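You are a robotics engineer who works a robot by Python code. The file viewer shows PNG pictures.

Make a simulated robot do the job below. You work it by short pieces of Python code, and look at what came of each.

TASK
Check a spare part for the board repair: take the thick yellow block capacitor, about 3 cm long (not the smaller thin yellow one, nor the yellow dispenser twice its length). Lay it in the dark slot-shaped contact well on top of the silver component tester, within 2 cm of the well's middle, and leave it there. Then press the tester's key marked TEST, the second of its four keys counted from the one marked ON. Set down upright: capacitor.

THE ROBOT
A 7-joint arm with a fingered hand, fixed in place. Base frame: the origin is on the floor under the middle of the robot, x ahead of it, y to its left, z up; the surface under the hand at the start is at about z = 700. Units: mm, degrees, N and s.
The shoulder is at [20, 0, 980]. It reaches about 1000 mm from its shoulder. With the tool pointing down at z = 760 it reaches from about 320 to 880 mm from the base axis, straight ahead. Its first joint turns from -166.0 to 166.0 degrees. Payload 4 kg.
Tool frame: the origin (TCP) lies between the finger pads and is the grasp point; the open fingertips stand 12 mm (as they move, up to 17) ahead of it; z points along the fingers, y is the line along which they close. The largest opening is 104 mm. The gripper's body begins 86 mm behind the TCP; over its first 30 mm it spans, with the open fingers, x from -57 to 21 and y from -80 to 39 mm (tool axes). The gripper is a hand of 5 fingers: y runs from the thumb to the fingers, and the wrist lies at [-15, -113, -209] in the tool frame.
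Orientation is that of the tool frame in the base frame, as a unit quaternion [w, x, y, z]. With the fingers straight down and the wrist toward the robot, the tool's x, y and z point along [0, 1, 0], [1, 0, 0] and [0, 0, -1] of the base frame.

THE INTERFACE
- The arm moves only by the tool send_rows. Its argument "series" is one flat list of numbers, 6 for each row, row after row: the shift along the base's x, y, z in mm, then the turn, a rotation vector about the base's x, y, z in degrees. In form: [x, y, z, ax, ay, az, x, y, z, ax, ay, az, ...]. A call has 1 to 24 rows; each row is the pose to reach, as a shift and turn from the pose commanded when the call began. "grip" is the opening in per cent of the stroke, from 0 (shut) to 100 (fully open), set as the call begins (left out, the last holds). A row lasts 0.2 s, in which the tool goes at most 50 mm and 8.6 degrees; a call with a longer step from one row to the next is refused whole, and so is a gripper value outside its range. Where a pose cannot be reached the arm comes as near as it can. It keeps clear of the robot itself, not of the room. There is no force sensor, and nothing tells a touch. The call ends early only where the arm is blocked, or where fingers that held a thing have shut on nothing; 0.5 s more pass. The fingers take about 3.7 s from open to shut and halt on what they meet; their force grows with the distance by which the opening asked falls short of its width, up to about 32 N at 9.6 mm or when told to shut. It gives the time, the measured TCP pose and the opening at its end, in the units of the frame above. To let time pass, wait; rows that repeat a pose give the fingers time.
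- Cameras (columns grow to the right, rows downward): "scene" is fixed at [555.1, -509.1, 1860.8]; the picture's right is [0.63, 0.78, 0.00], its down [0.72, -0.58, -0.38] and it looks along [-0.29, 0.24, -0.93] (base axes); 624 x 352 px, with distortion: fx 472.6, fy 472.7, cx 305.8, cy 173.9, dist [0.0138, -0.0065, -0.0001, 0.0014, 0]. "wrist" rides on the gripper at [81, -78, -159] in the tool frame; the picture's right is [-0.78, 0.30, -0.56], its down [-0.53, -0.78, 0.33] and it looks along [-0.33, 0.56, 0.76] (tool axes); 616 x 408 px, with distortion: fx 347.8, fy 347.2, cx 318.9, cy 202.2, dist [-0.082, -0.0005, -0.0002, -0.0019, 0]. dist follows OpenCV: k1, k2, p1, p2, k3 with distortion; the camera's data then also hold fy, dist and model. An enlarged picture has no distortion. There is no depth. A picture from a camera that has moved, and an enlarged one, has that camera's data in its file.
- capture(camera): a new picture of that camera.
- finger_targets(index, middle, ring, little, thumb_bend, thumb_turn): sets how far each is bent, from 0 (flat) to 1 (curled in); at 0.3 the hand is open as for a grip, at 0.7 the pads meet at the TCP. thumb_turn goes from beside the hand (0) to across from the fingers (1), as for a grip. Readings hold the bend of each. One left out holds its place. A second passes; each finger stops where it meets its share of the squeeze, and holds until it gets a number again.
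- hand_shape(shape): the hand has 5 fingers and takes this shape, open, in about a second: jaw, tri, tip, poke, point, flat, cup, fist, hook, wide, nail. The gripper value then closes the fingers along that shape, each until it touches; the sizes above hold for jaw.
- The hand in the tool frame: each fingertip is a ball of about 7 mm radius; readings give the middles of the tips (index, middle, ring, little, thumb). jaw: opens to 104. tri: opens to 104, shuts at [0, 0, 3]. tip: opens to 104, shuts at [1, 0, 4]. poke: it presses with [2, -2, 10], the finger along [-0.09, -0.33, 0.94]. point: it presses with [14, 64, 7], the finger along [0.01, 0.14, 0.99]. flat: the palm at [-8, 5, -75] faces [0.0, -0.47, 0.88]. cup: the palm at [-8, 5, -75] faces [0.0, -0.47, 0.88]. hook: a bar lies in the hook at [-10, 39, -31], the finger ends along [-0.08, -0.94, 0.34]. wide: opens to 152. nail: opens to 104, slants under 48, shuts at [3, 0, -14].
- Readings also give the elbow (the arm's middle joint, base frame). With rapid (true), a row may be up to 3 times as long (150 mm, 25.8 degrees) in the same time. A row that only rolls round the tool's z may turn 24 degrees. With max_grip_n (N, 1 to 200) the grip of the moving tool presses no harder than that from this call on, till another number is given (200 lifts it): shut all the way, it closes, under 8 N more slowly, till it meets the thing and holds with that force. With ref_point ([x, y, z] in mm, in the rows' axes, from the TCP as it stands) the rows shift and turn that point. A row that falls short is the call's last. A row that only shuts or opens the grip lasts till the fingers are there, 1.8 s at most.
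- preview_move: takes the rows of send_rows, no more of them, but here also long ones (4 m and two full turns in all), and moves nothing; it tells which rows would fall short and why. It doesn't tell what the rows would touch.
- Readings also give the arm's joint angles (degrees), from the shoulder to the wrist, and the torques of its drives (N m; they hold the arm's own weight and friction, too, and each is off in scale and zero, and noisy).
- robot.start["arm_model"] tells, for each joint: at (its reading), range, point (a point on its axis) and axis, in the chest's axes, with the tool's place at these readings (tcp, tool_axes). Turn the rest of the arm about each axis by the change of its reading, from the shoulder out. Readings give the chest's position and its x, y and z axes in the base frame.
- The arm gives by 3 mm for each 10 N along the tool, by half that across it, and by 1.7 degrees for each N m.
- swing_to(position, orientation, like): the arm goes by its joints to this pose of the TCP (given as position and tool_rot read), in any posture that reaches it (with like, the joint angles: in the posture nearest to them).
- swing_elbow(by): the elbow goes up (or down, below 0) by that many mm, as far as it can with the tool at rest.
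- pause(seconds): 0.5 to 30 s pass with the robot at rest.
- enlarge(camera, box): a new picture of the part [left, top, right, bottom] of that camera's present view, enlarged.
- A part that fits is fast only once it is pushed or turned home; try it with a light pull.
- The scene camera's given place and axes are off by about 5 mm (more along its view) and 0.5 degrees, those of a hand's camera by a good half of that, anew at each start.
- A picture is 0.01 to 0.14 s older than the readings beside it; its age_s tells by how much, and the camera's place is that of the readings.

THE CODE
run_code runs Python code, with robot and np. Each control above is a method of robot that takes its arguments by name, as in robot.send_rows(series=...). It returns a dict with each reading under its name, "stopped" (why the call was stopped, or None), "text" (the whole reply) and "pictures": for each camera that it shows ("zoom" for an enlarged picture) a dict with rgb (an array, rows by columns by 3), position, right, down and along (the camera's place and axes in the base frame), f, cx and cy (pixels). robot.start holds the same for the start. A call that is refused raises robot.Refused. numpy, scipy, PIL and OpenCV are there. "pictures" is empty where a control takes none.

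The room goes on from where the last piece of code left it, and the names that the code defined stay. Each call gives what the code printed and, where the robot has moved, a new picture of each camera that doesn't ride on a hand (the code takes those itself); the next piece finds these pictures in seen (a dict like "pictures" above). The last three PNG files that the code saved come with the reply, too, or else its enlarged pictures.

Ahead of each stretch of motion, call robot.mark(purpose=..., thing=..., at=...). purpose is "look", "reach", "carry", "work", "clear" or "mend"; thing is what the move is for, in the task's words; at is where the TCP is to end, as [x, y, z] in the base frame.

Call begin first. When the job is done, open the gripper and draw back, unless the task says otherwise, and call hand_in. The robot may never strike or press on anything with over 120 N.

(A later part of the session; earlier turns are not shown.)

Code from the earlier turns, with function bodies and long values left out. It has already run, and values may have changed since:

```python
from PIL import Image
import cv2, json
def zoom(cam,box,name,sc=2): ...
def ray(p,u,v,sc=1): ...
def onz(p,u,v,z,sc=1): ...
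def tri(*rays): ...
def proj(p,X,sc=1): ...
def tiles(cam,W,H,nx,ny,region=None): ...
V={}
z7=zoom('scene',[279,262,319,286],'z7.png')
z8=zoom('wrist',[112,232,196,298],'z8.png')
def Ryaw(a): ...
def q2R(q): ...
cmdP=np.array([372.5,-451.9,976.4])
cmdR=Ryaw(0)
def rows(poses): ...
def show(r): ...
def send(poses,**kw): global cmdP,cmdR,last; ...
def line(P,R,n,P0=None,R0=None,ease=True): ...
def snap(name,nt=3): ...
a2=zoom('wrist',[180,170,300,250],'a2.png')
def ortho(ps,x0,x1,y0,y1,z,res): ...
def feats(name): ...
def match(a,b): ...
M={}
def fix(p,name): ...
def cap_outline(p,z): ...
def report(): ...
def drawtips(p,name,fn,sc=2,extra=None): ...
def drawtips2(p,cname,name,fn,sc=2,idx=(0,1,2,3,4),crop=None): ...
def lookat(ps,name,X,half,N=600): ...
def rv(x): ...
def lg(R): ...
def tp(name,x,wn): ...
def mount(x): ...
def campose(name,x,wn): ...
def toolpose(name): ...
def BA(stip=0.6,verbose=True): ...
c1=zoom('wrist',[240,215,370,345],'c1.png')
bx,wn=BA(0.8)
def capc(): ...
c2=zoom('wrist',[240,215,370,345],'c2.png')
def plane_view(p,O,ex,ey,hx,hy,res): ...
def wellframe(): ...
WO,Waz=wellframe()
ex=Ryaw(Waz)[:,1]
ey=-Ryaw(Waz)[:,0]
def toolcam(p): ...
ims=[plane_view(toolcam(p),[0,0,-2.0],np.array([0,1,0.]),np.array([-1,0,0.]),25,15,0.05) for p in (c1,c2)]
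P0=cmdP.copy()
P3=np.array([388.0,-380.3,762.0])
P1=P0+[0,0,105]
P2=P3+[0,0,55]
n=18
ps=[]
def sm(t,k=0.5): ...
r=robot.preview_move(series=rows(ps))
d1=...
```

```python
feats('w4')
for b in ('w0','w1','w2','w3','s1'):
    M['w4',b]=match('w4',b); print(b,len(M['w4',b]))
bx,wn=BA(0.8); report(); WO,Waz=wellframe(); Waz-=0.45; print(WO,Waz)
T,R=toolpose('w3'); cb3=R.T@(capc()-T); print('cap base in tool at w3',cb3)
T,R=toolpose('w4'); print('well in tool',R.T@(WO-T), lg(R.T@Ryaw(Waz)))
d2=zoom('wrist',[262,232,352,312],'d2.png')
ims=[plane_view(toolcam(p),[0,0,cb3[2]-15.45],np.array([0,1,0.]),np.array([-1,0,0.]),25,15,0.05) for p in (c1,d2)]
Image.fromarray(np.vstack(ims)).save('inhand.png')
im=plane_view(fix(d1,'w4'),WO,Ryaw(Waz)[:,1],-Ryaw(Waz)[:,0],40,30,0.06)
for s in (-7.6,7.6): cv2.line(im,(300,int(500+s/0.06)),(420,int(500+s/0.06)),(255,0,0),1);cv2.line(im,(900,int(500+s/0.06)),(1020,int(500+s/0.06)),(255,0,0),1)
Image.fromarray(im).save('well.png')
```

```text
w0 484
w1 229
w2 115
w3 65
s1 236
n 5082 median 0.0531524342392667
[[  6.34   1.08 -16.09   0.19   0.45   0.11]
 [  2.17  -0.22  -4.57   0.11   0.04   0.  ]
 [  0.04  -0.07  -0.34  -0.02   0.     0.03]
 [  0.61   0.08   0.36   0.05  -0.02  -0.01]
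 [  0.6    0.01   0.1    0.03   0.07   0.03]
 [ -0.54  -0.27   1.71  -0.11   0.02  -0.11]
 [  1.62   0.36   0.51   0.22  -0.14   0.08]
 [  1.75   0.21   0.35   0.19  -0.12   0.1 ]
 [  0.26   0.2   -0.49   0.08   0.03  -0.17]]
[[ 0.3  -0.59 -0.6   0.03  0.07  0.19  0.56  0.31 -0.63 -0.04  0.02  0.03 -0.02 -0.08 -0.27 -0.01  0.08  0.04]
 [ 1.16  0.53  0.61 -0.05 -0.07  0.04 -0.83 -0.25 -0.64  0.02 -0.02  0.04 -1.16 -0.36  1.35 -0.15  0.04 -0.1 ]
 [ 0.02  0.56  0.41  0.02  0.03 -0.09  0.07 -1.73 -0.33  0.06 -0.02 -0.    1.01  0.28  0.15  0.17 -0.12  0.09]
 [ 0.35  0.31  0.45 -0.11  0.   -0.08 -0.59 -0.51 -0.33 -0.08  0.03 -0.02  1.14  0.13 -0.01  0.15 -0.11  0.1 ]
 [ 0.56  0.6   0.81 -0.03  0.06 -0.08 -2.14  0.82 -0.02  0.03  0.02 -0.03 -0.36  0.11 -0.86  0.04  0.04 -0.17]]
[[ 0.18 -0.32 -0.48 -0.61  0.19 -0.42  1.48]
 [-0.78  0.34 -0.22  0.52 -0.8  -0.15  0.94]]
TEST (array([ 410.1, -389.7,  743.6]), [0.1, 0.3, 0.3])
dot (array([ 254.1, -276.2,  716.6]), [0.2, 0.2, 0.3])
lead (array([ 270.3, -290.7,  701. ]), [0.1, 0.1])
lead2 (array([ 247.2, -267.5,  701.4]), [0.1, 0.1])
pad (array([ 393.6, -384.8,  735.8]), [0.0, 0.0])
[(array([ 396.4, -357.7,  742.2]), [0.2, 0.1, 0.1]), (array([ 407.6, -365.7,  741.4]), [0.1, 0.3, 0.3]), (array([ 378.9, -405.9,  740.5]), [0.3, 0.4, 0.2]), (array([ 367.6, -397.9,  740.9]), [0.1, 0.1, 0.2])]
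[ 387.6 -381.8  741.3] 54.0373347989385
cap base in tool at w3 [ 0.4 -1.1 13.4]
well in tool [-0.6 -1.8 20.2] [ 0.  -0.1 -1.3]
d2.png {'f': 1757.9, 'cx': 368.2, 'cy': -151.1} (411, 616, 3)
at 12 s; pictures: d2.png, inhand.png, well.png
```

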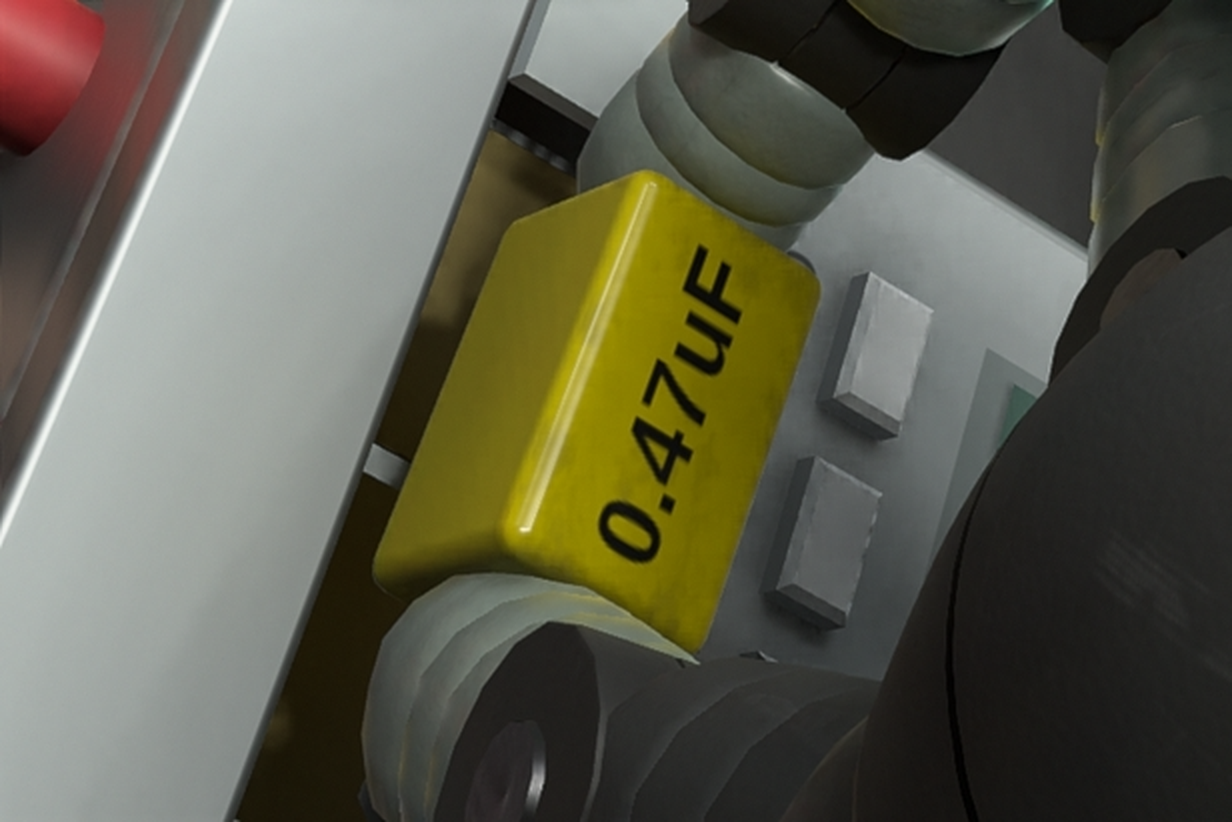

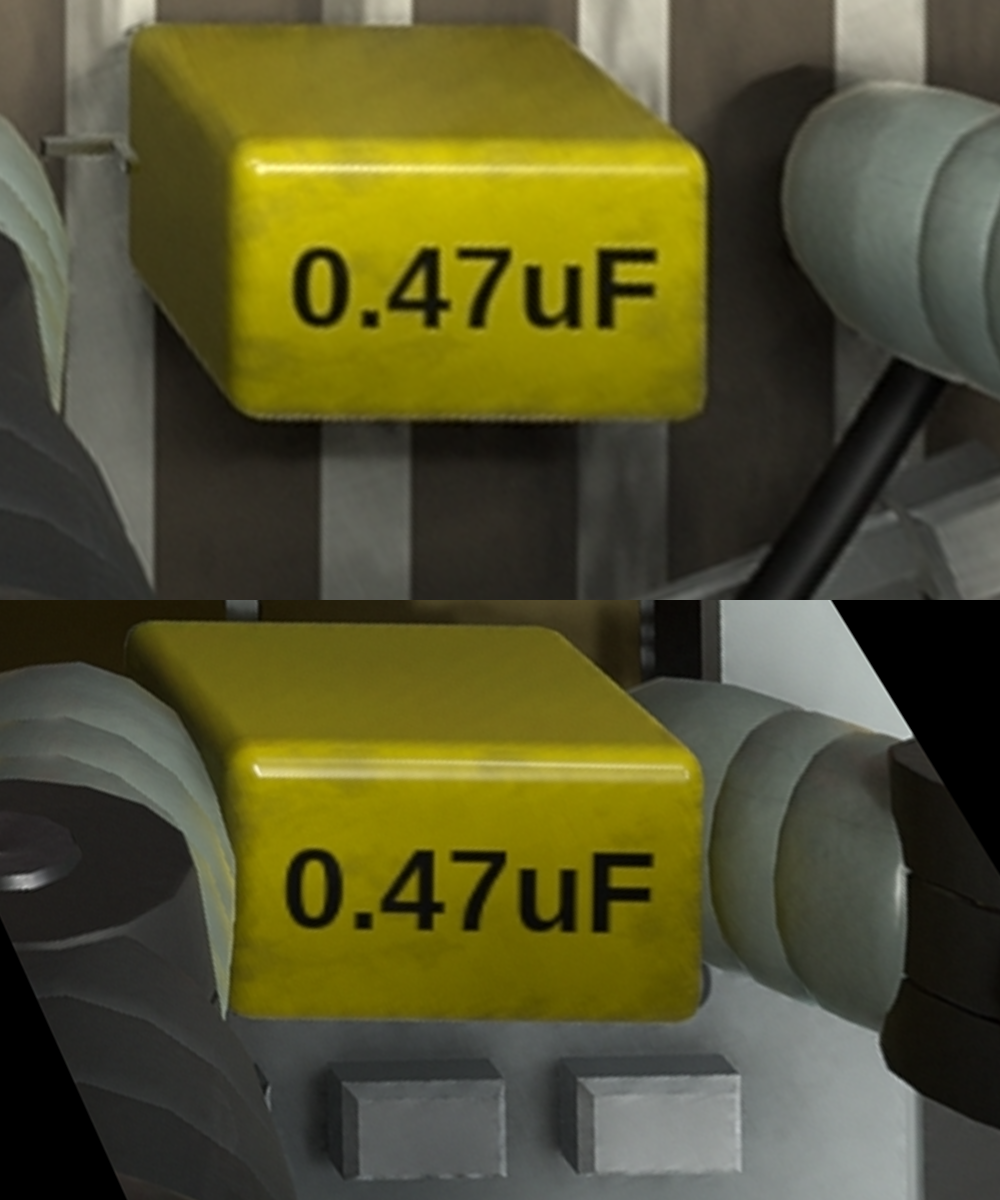

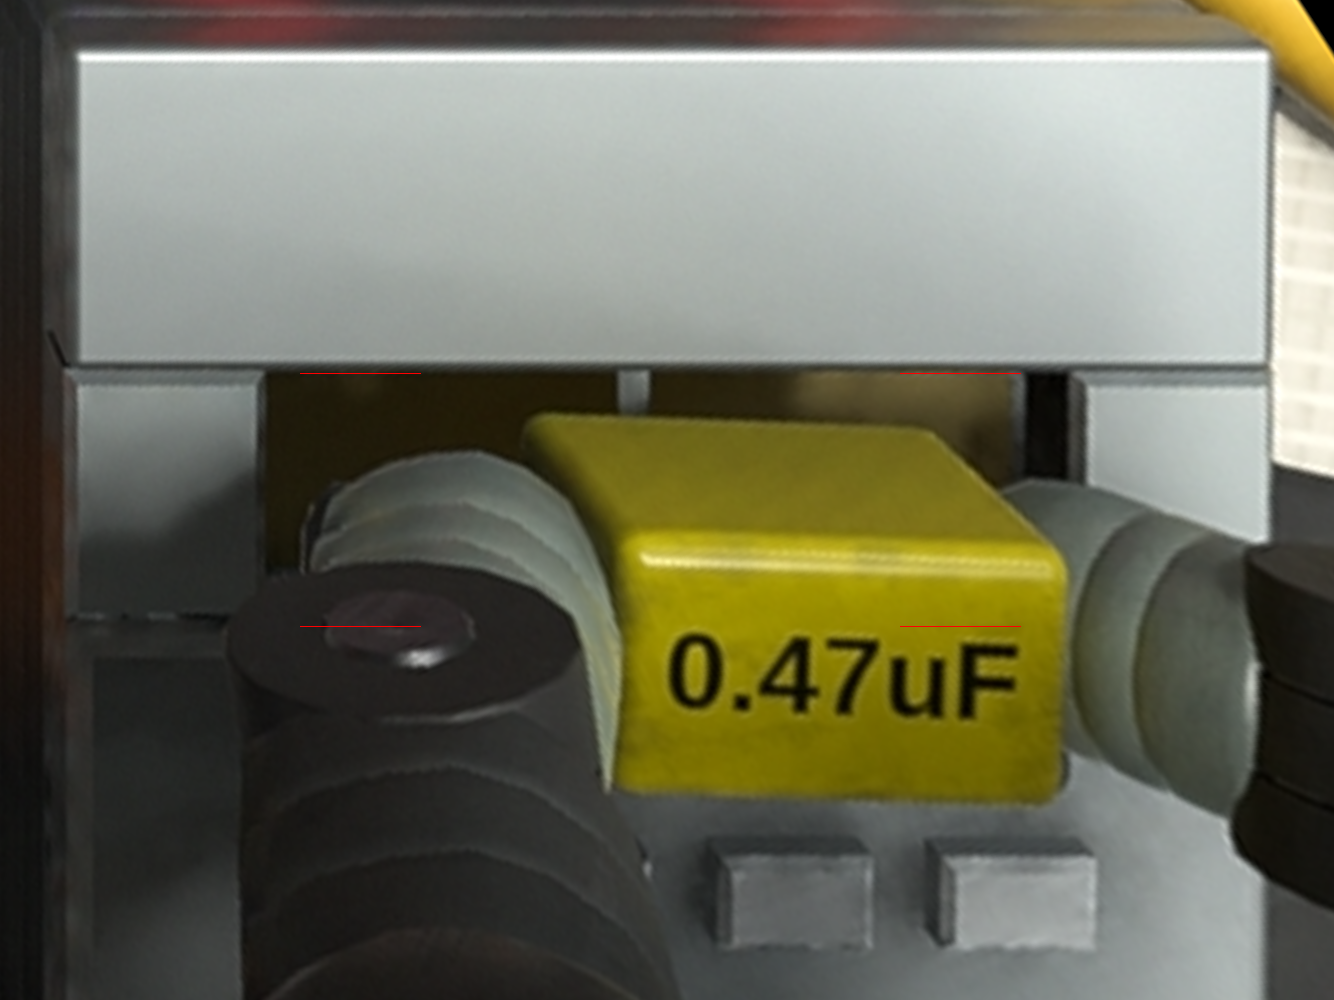

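```python
R=Ryaw(54.9)
send(line(cmdP+R@np.array([-0.9,-0.3,6.0]),R,2))
e1=zoom('wrist',[215,205,385,365],'e1.png')
w5=snap('w5'); feats('w5')
for b in ('w0','w4'):
    M['w5',b]=match('w5',b)[:700]
bx,wn=BA(0.8,False); WO,Waz=wellframe(); Waz-=0.45
T,R=toolpose('w3'); cb3=R.T@(capc()-T); print('cap base in tool at w3',cb3)
T,R=toolpose('w5'); print('well in tool',R.T@(WO-T), lg(R.T@Ryaw(Waz)))
def wellpic(p,n,fn='well.png'):
    im=plane_view(fix(p,n),WO,Ryaw(Waz)[:,1],-Ryaw(Waz)[:,0],40,30,0.06)
    for s in (-7.6,7.6): cv2.line(im,(300,int(500+s/0.06)),(420,int(500+s/0.06)),(255,0,0),1);cv2.line(im,(900,int(500+s/0.06)),(1020,int(500+s/0.06)),(255,0,0),1)
    Image.fromarray(im).save(fn)
wellpic(e1,'w5')
ims=[plane_view(toolcam(p),[0,0,cb3[2]-15.45],np.array([0,1,0.]),np.array([-1,0,0.]),25,15,0.05) for p in (c1,e1)]
Image.fromarray(np.vstack(ims)).save('inhand.png')
```

```text
{'stopped': None, 'time_s': 12.9, 'position': [390.2, -381.6, 756.1], 'tool_rot': [0.0, 0.3, 0.954, 0.001], 'finger_gap': 17.9, 'bend': [0.63, 1.0, 1.0, 1.0, 0.62, 1.0], 'fingertips': [[1.2, 15.0, 3.6], [-8.8, -2.8, -59.1], [-25.0, -5.2, -65.1], [-37.0, -6.2, -69.6], [1.1, -19.3, 3.4]], 'joint angles': [78.8, 56.7, 35.3, 81.1, 6.6, 61.3, -112.9], 'joint torques': [-0.75, -31.88, 4.65, -5.87, 0.55, 0.54, 0.05], 'elbow': [82.6, -312.4, 1189.5]}
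e1.png {'f': 867.3, 'cx': 356.0, 'cy': -7.0} (411, 616, 3)
n 6247 median 0.052372726814142505
[(array([ 396.3, -357.8,  742.2]), [0.2, 0.1, 0.1]), (array([ 407.5, -365.7,  741.4]), [0.1, 0.3, 0.3]), (array([ 378.9, -406. ,  740.5]), [0.3, 0.4, 0.2]), (array([ 367.6, -398. ,  740.9]), [0.1, 0.1, 0.2])]
cap base in tool at w3 [ 0.3 -1.1 13.5]
well in tool [ 1.2 -2.2 14.6] [ 0.  -0.   0.9]
at 13 s; pictures: scene, w5.png, well.png, inhand.png
```

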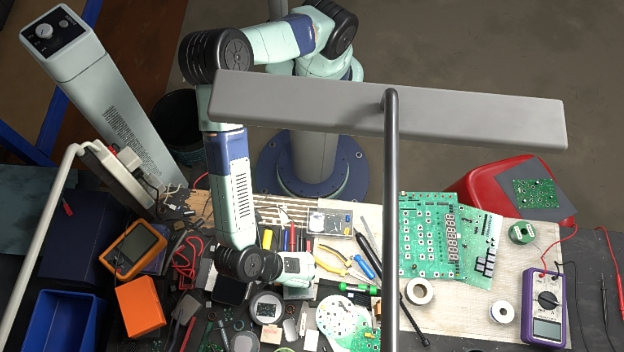

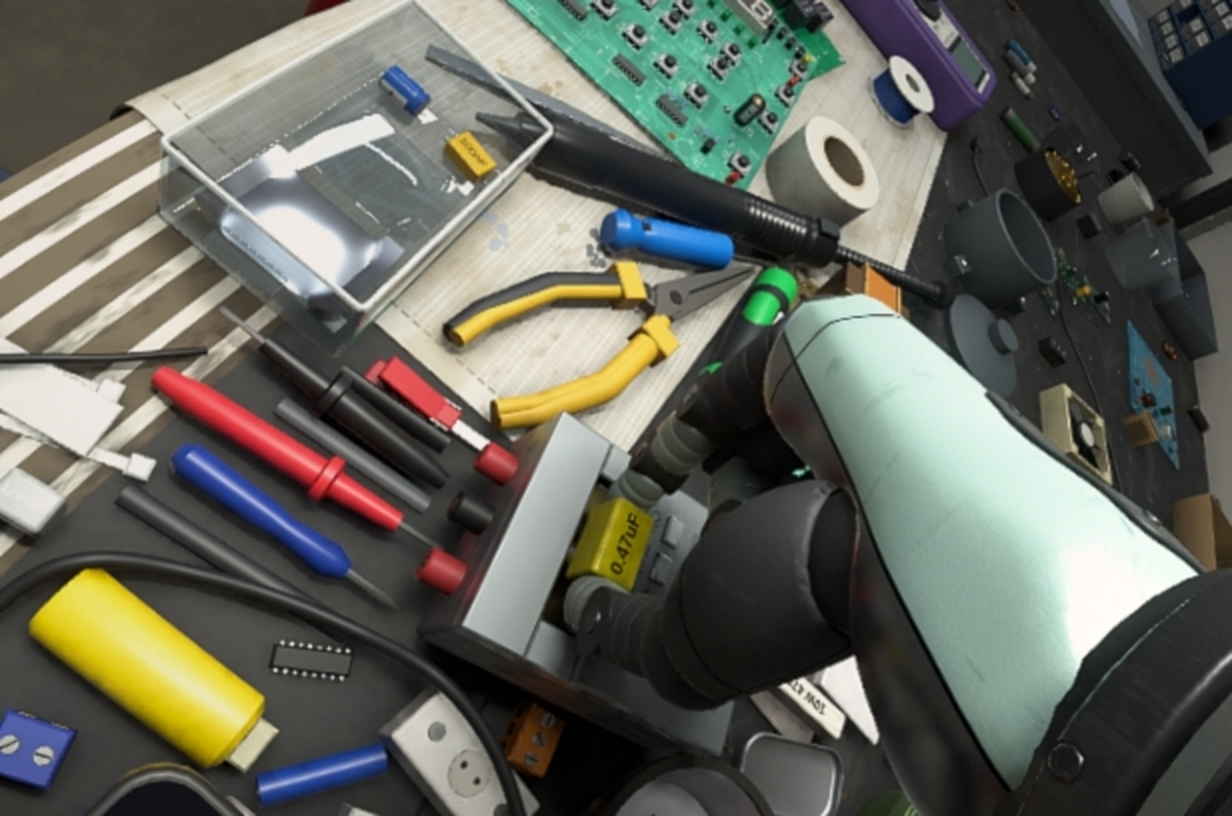

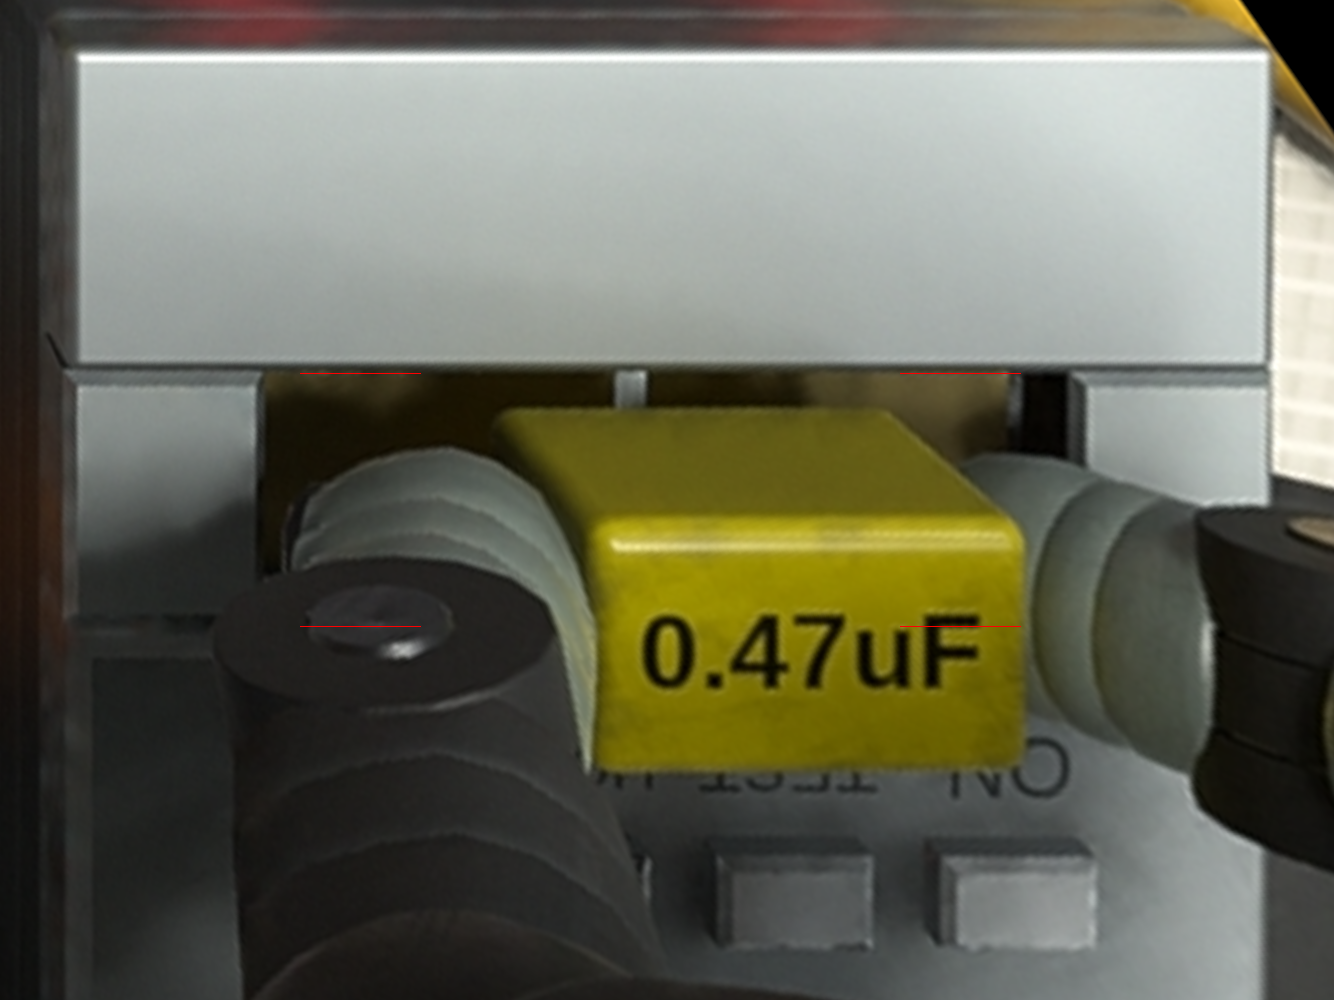

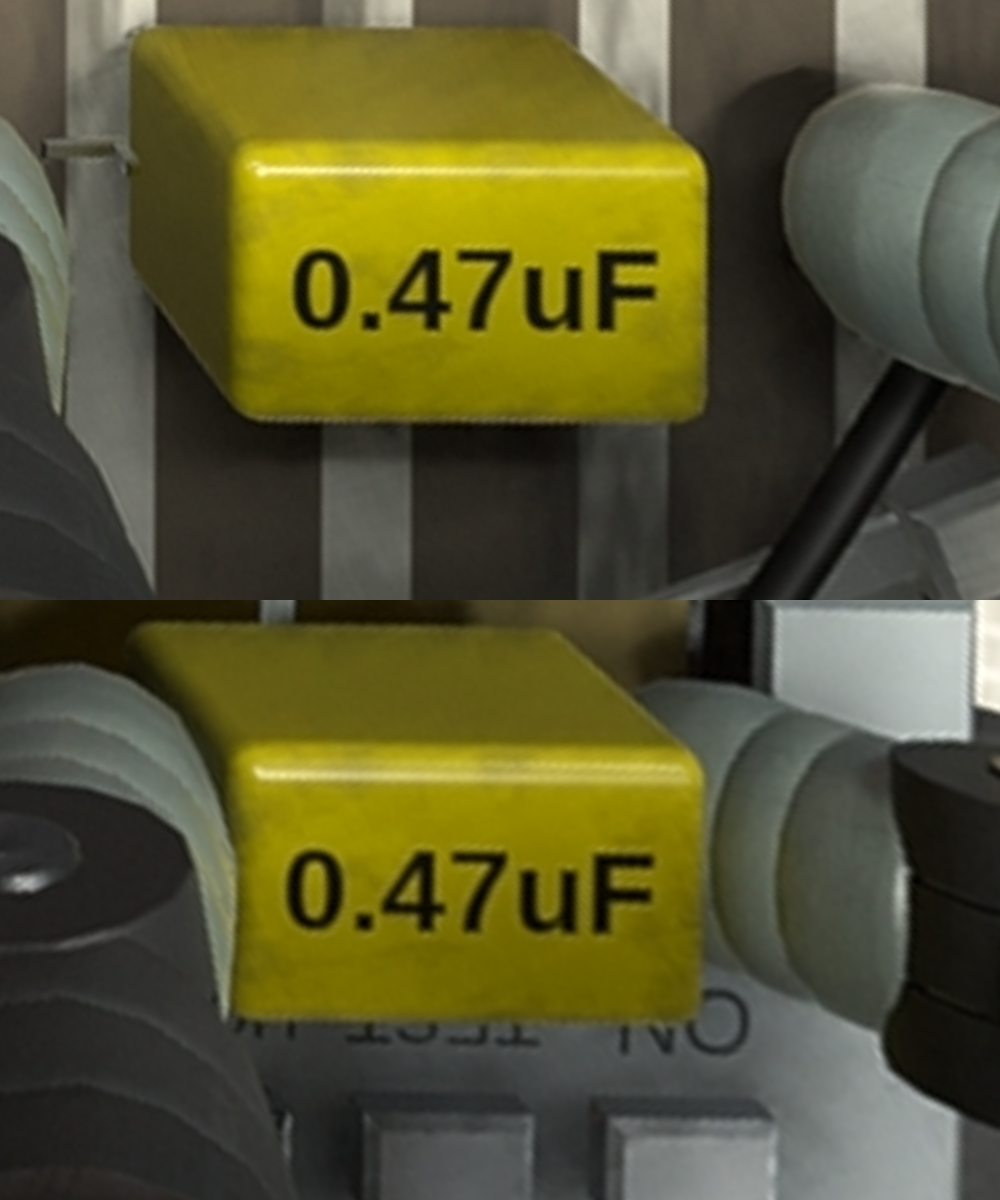

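```python
R=cmdR
send([(cmdP+R@np.array([0.7,-0.5,0.5]),R),(cmdP+R@np.array([0.7,-0.5,3.2]),R)])
f1=zoom('wrist',[215,205,385,365],'f1.png')
w6=snap('w6'); feats('w6')
for b in ('w0','w4'):
    M['w6',b]=match('w6',b)[::2]
bx,wn=BA(0.8,False); WO,Waz=wellframe(); Waz-=0.45
T,R=toolpose('w3'); cb3=R.T@(capc()-T); print('cap base in tool at w3',cb3)
T,R=toolpose('w6'); print('well in tool',R.T@(WO-T), lg(R.T@Ryaw(Waz)))
wellpic(f1,'w6')
ims=[plane_view(toolcam(p),[0,0,cb3[2]-15.45],np.array([0,1,0.]),np.array([-1,0,0.]),25,15,0.05) for p in (e1,f1)]
Image.fromarray(np.vstack(ims)).save('inhand.png')
```

```text
{'stopped': None, 'time_s': 13.7, 'position': [388.0, -380.7, 754.8], 'tool_rot': [0.0, 0.3, 0.954, 0.001], 'finger_gap': 17.9, 'bend': [0.63, 1.0, 1.0, 1.0, 0.62, 1.0], 'fingertips': [[1.2, 15.0, 3.6], [-8.8, -2.8, -59.1], [-25.0, -3.6, -65.7], [-37.4, -4.6, -69.7], [0.2, -18.8, 3.3]], 'joint angles': [78.9, 56.8, 35.3, 81.2, 6.6, 61.1, -113.1], 'joint torques': [0.94, -31.39, 4.27, -4.99, 0.49, 0.29, 0.04], 'elbow': [79.8, -310.4, 1189.6]}
f1.png {'f': 867.3, 'cx': 356.0, 'cy': -7.0} (411, 616, 3)
n 7682 median 0.049231039562370016
[(array([ 396.3, -357.8,  742.2]), [0.2, 0.1, 0.1]), (array([ 407.5, -365.7,  741.4]), [0.2, 0.3, 0.3]), (array([ 378.9, -406. ,  740.5]), [0.3, 0.4, 0.2]), (array([ 367.6, -398. ,  740.9]), [0.1, 0.1, 0.2])]
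cap base in tool at w3 [ 0.2 -1.1 13.5]
well in tool [ 0.4 -1.5 12.7] [0. 0. 1.]
at 14 s; pictures: scene, w6.png, well.png, inhand.png
```

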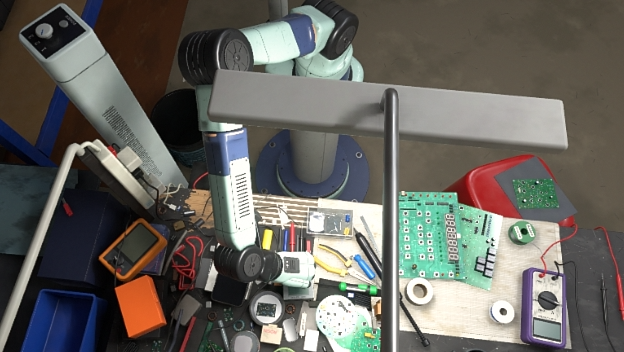

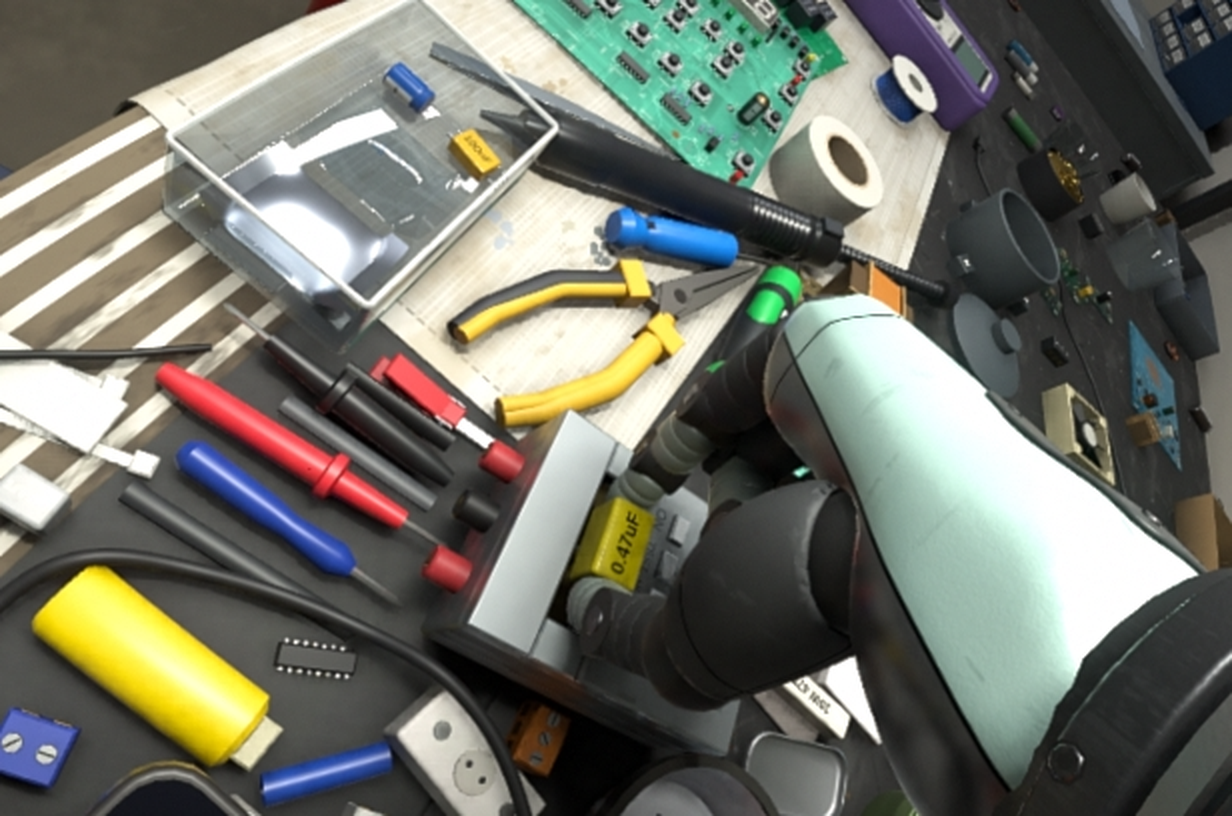

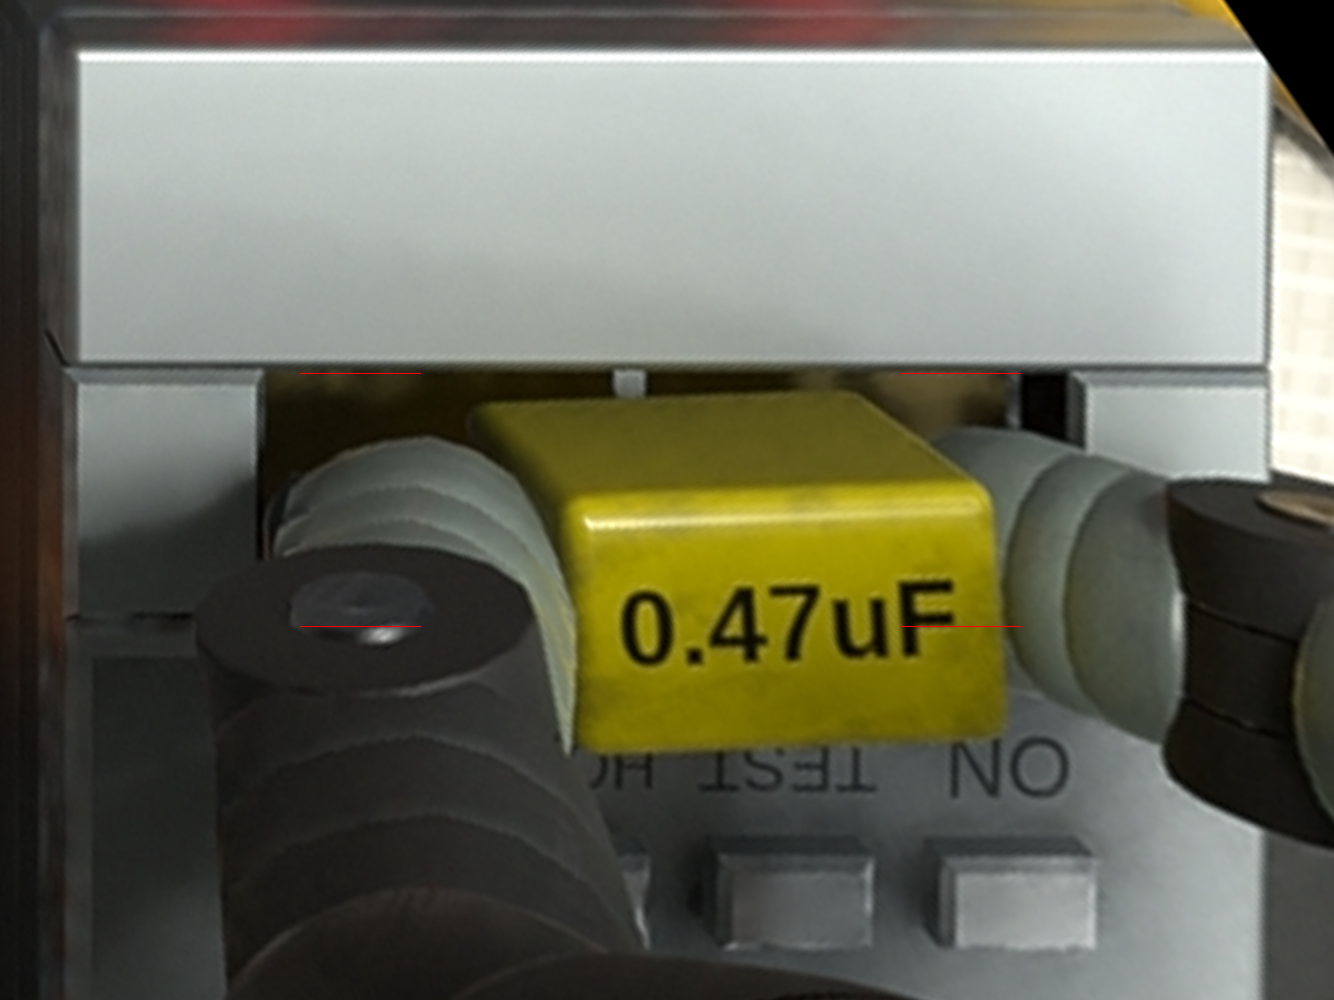

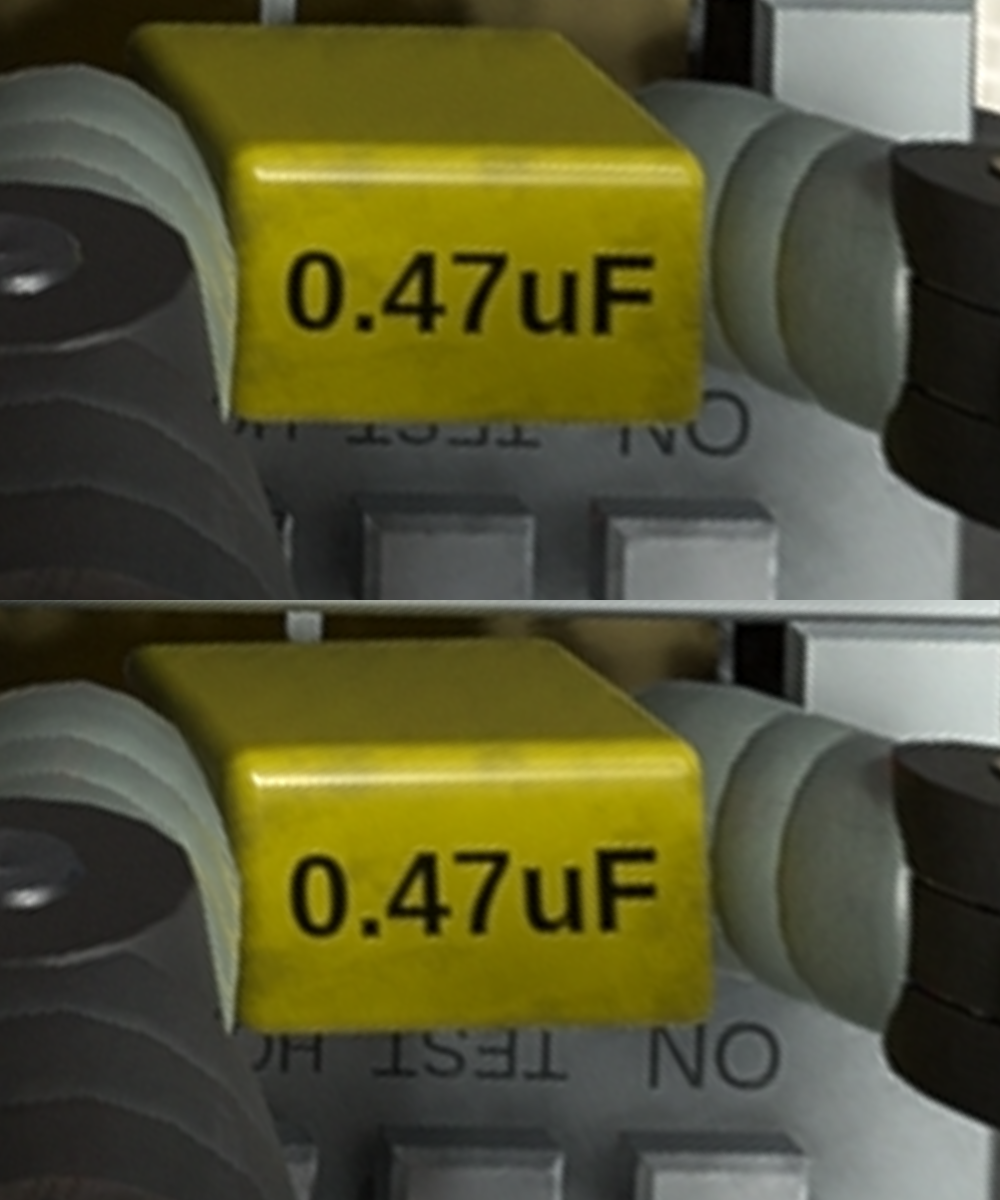

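```python
R=cmdR
robot.mark(purpose='mend',thing='capacitor caught on the rim of the contact well',at=list(map(float,cmdP+R@np.array([1.0,0.2,-1.8]))))
send([(cmdP+R@np.array([0.0,0,-1.8]),R),(cmdP+R@np.array([1.0,0.2,-1.8]),R)])
def check(n,prev):
    global bx,wn,WO,Waz,cb3
    p=zoom('wrist',[215,205,385,365],n+'z.png')
    snap(n); feats(n)
    for b in ('w0','w4'):
        M[n,b]=match(n,b)[::3]
    bx,wn=BA(0.8,False); WO,Waz=wellframe(); Waz-=0.45
    T,R=toolpose('w3'); cb3=R.T@(capc()-T); print('cap base in tool at w3',cb3)
    T,R=toolpose(n); print('well in tool',R.T@(WO-T), lg(R.T@Ryaw(Waz)), 'true-cmd in tool',R.T@(T-cmdP))
    wellpic(p,n)
    ims=[plane_view(toolcam(q),[0,0,cb3[2]-15.45],np.array([0,1,0.]),np.array([-1,0,0.]),25,15,0.05) for q in (prev,p)]
    Image.fromarray(np.vstack(ims)).save('inhand.png')
    return p
g1=check('w7',e1)
for n in ('w4','w5','w6','w7'):
    T,R=toolpose(n); print(n,R.T@(T-V[n]['cmd'][0]))
```

```text
{'stopped': None, 'time_s': 14.6, 'position': [387.8, -380.9, 753.9], 'tool_rot': [0.0, 0.3, 0.954, 0.001], 'finger_gap': 17.9, 'bend': [0.63, 1.0, 1.0, 1.0, 0.62, 1.0], 'fingertips': [[1.2, 15.0, 3.6], [-8.8, -2.8, -59.1], [-25.0, -3.6, -65.7], [-37.4, -4.6, -69.7], [0.2, -18.8, 3.3]], 'joint angles': [79.0, 56.7, 35.3, 81.4, 6.6, 61.1, -113.1], 'joint torques': [0.12, -32.75, 4.55, -5.39, 0.62, 0.64, 0.08], 'elbow': [80.5, -309.7, 1187.2]}
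w7z.png {'f': 867.3, 'cx': 356.0, 'cy': -7.0} (411, 616, 3)
n 8664 median 0.04700693286866489
[(array([ 396.3, -357.8,  742.2]), [0.2, 0.1, 0.1]), (array([ 407.5, -365.7,  741.4]), [0.2, 0.3, 0.3]), (array([ 378.8, -405.9,  740.5]), [0.3, 0.4, 0.2]), (array([ 367.6, -398. ,  740.9]), [0.1, 0.1, 0.2])]
cap base in tool at w3 [ 0.2 -1.1 13.5]
well in tool [-0.5 -1.4 13.4] [ 0.1 -0.   1. ] true-cmd in tool [-0.8  0.5 -0.1]
w4 [0.1 0.2 0.3]
w5 [-0.8  0.9  0.1]
w6 [-0.7  0.8 -1.2]
w7 [-0.8  0.5 -0.1]
at 15 s; pictures: scene, w7.png, well.png, inhand.png
```

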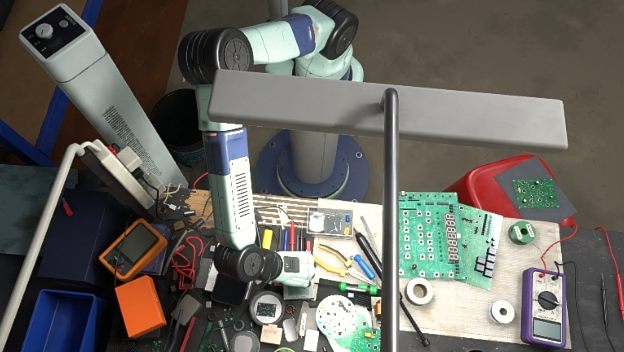

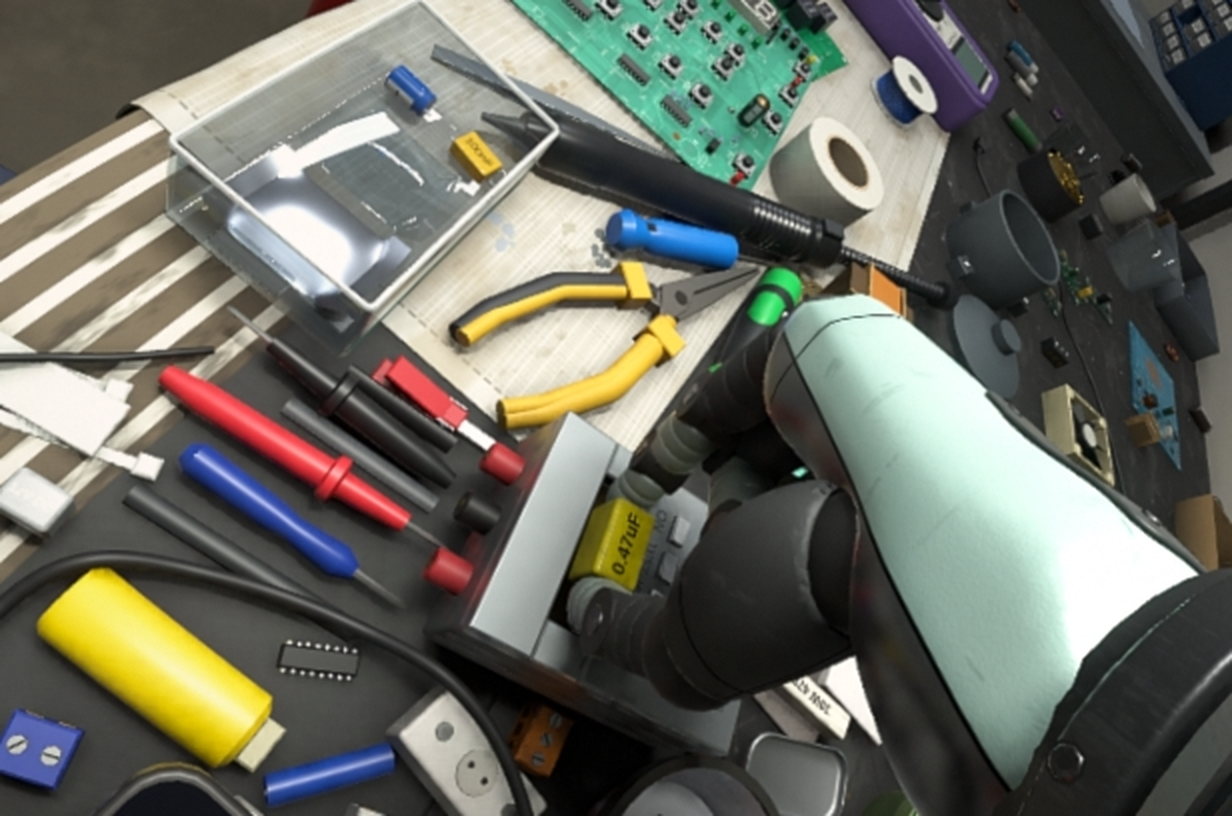

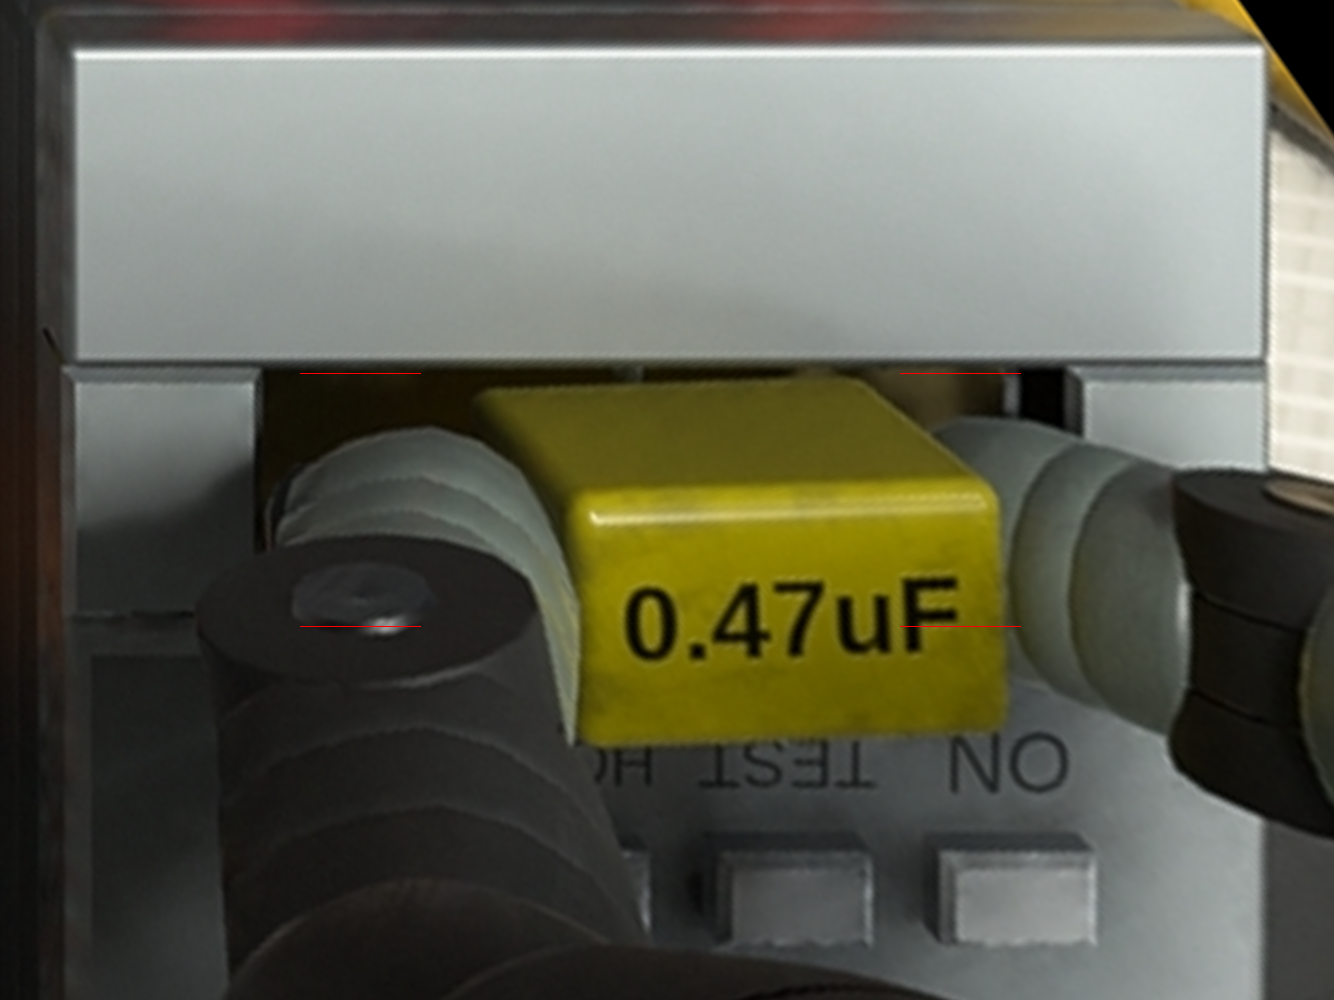

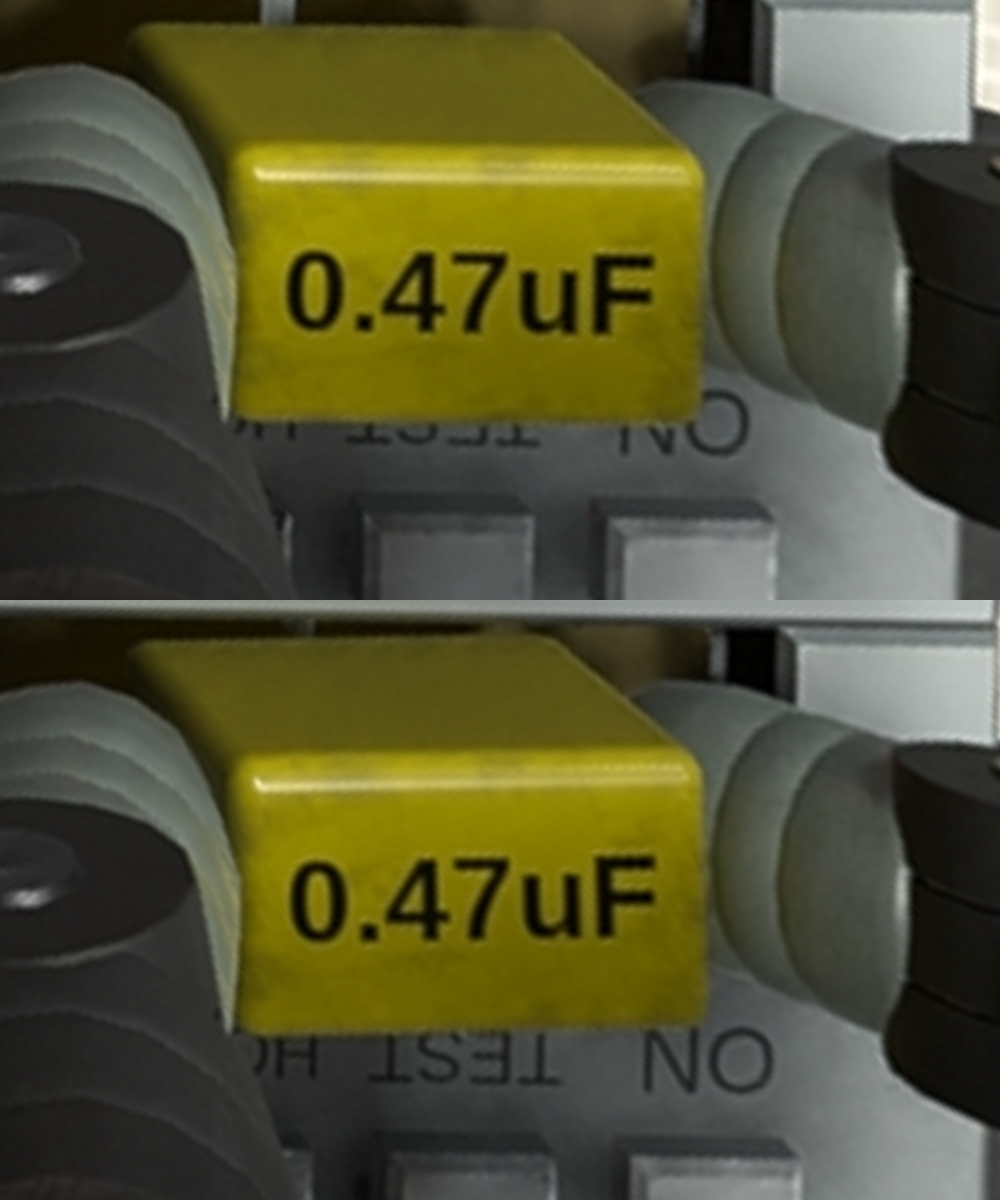

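```python
robot.mark(purpose='carry',thing='thick yellow block capacitor into the contact well',at=[float(cmdP[0]),float(cmdP[1]),749.7])
send([(cmdP+[0,0,-0.3],Ryaw(53.3))])
g2=check('w8',g1)
```

```text
{'stopped': None, 'time_s': 15.5, 'position': [386.4, -381.0, 755.0], 'tool_rot': [-0.001, 0.314, 0.949, 0.0], 'finger_gap': 17.9, 'bend': [0.63, 1.0, 1.0, 1.0, 0.62, 1.0], 'fingertips': [[1.2, 15.0, 3.6], [-8.8, -2.8, -59.1], [-25.0, -3.6, -65.7], [-37.4, -4.6, -69.7], [0.2, -18.8, 3.3]], 'joint angles': [79.3, 56.4, 35.2, 82.0, 7.2, 60.0, -112.4], 'joint torques': [0.88, -32.96, 4.49, -5.33, 0.7, 0.47, 0.11], 'elbow': [81.3, -310.7, 1191.7]}
w8z.png {'f': 867.3, 'cx': 356.0, 'cy': -7.0} (411, 616, 3)
n 9649 median 0.046536080048318496
[(array([ 396.3, -357.8,  742.3]), [0.2, 0.1, 0.1]), (array([ 407.4, -365.7,  741.5]), [0.1, 0.3, 0.3]), (array([ 378.8, -405.9,  740.6]), [0.3, 0.4, 0.2]), (array([ 367.5, -398. ,  741. ]), [0.1, 0.1, 0.2])]
cap base in tool at w3 [ 0.3 -1.1 13.4]
well in tool [-0.7 -0.6 13.3] [ 0.   0.1 -0.6] true-cmd in tool [-0.6 -0.3 -0.4]
at 15 s; pictures: scene, w8.png, well.png, inhand.png
```

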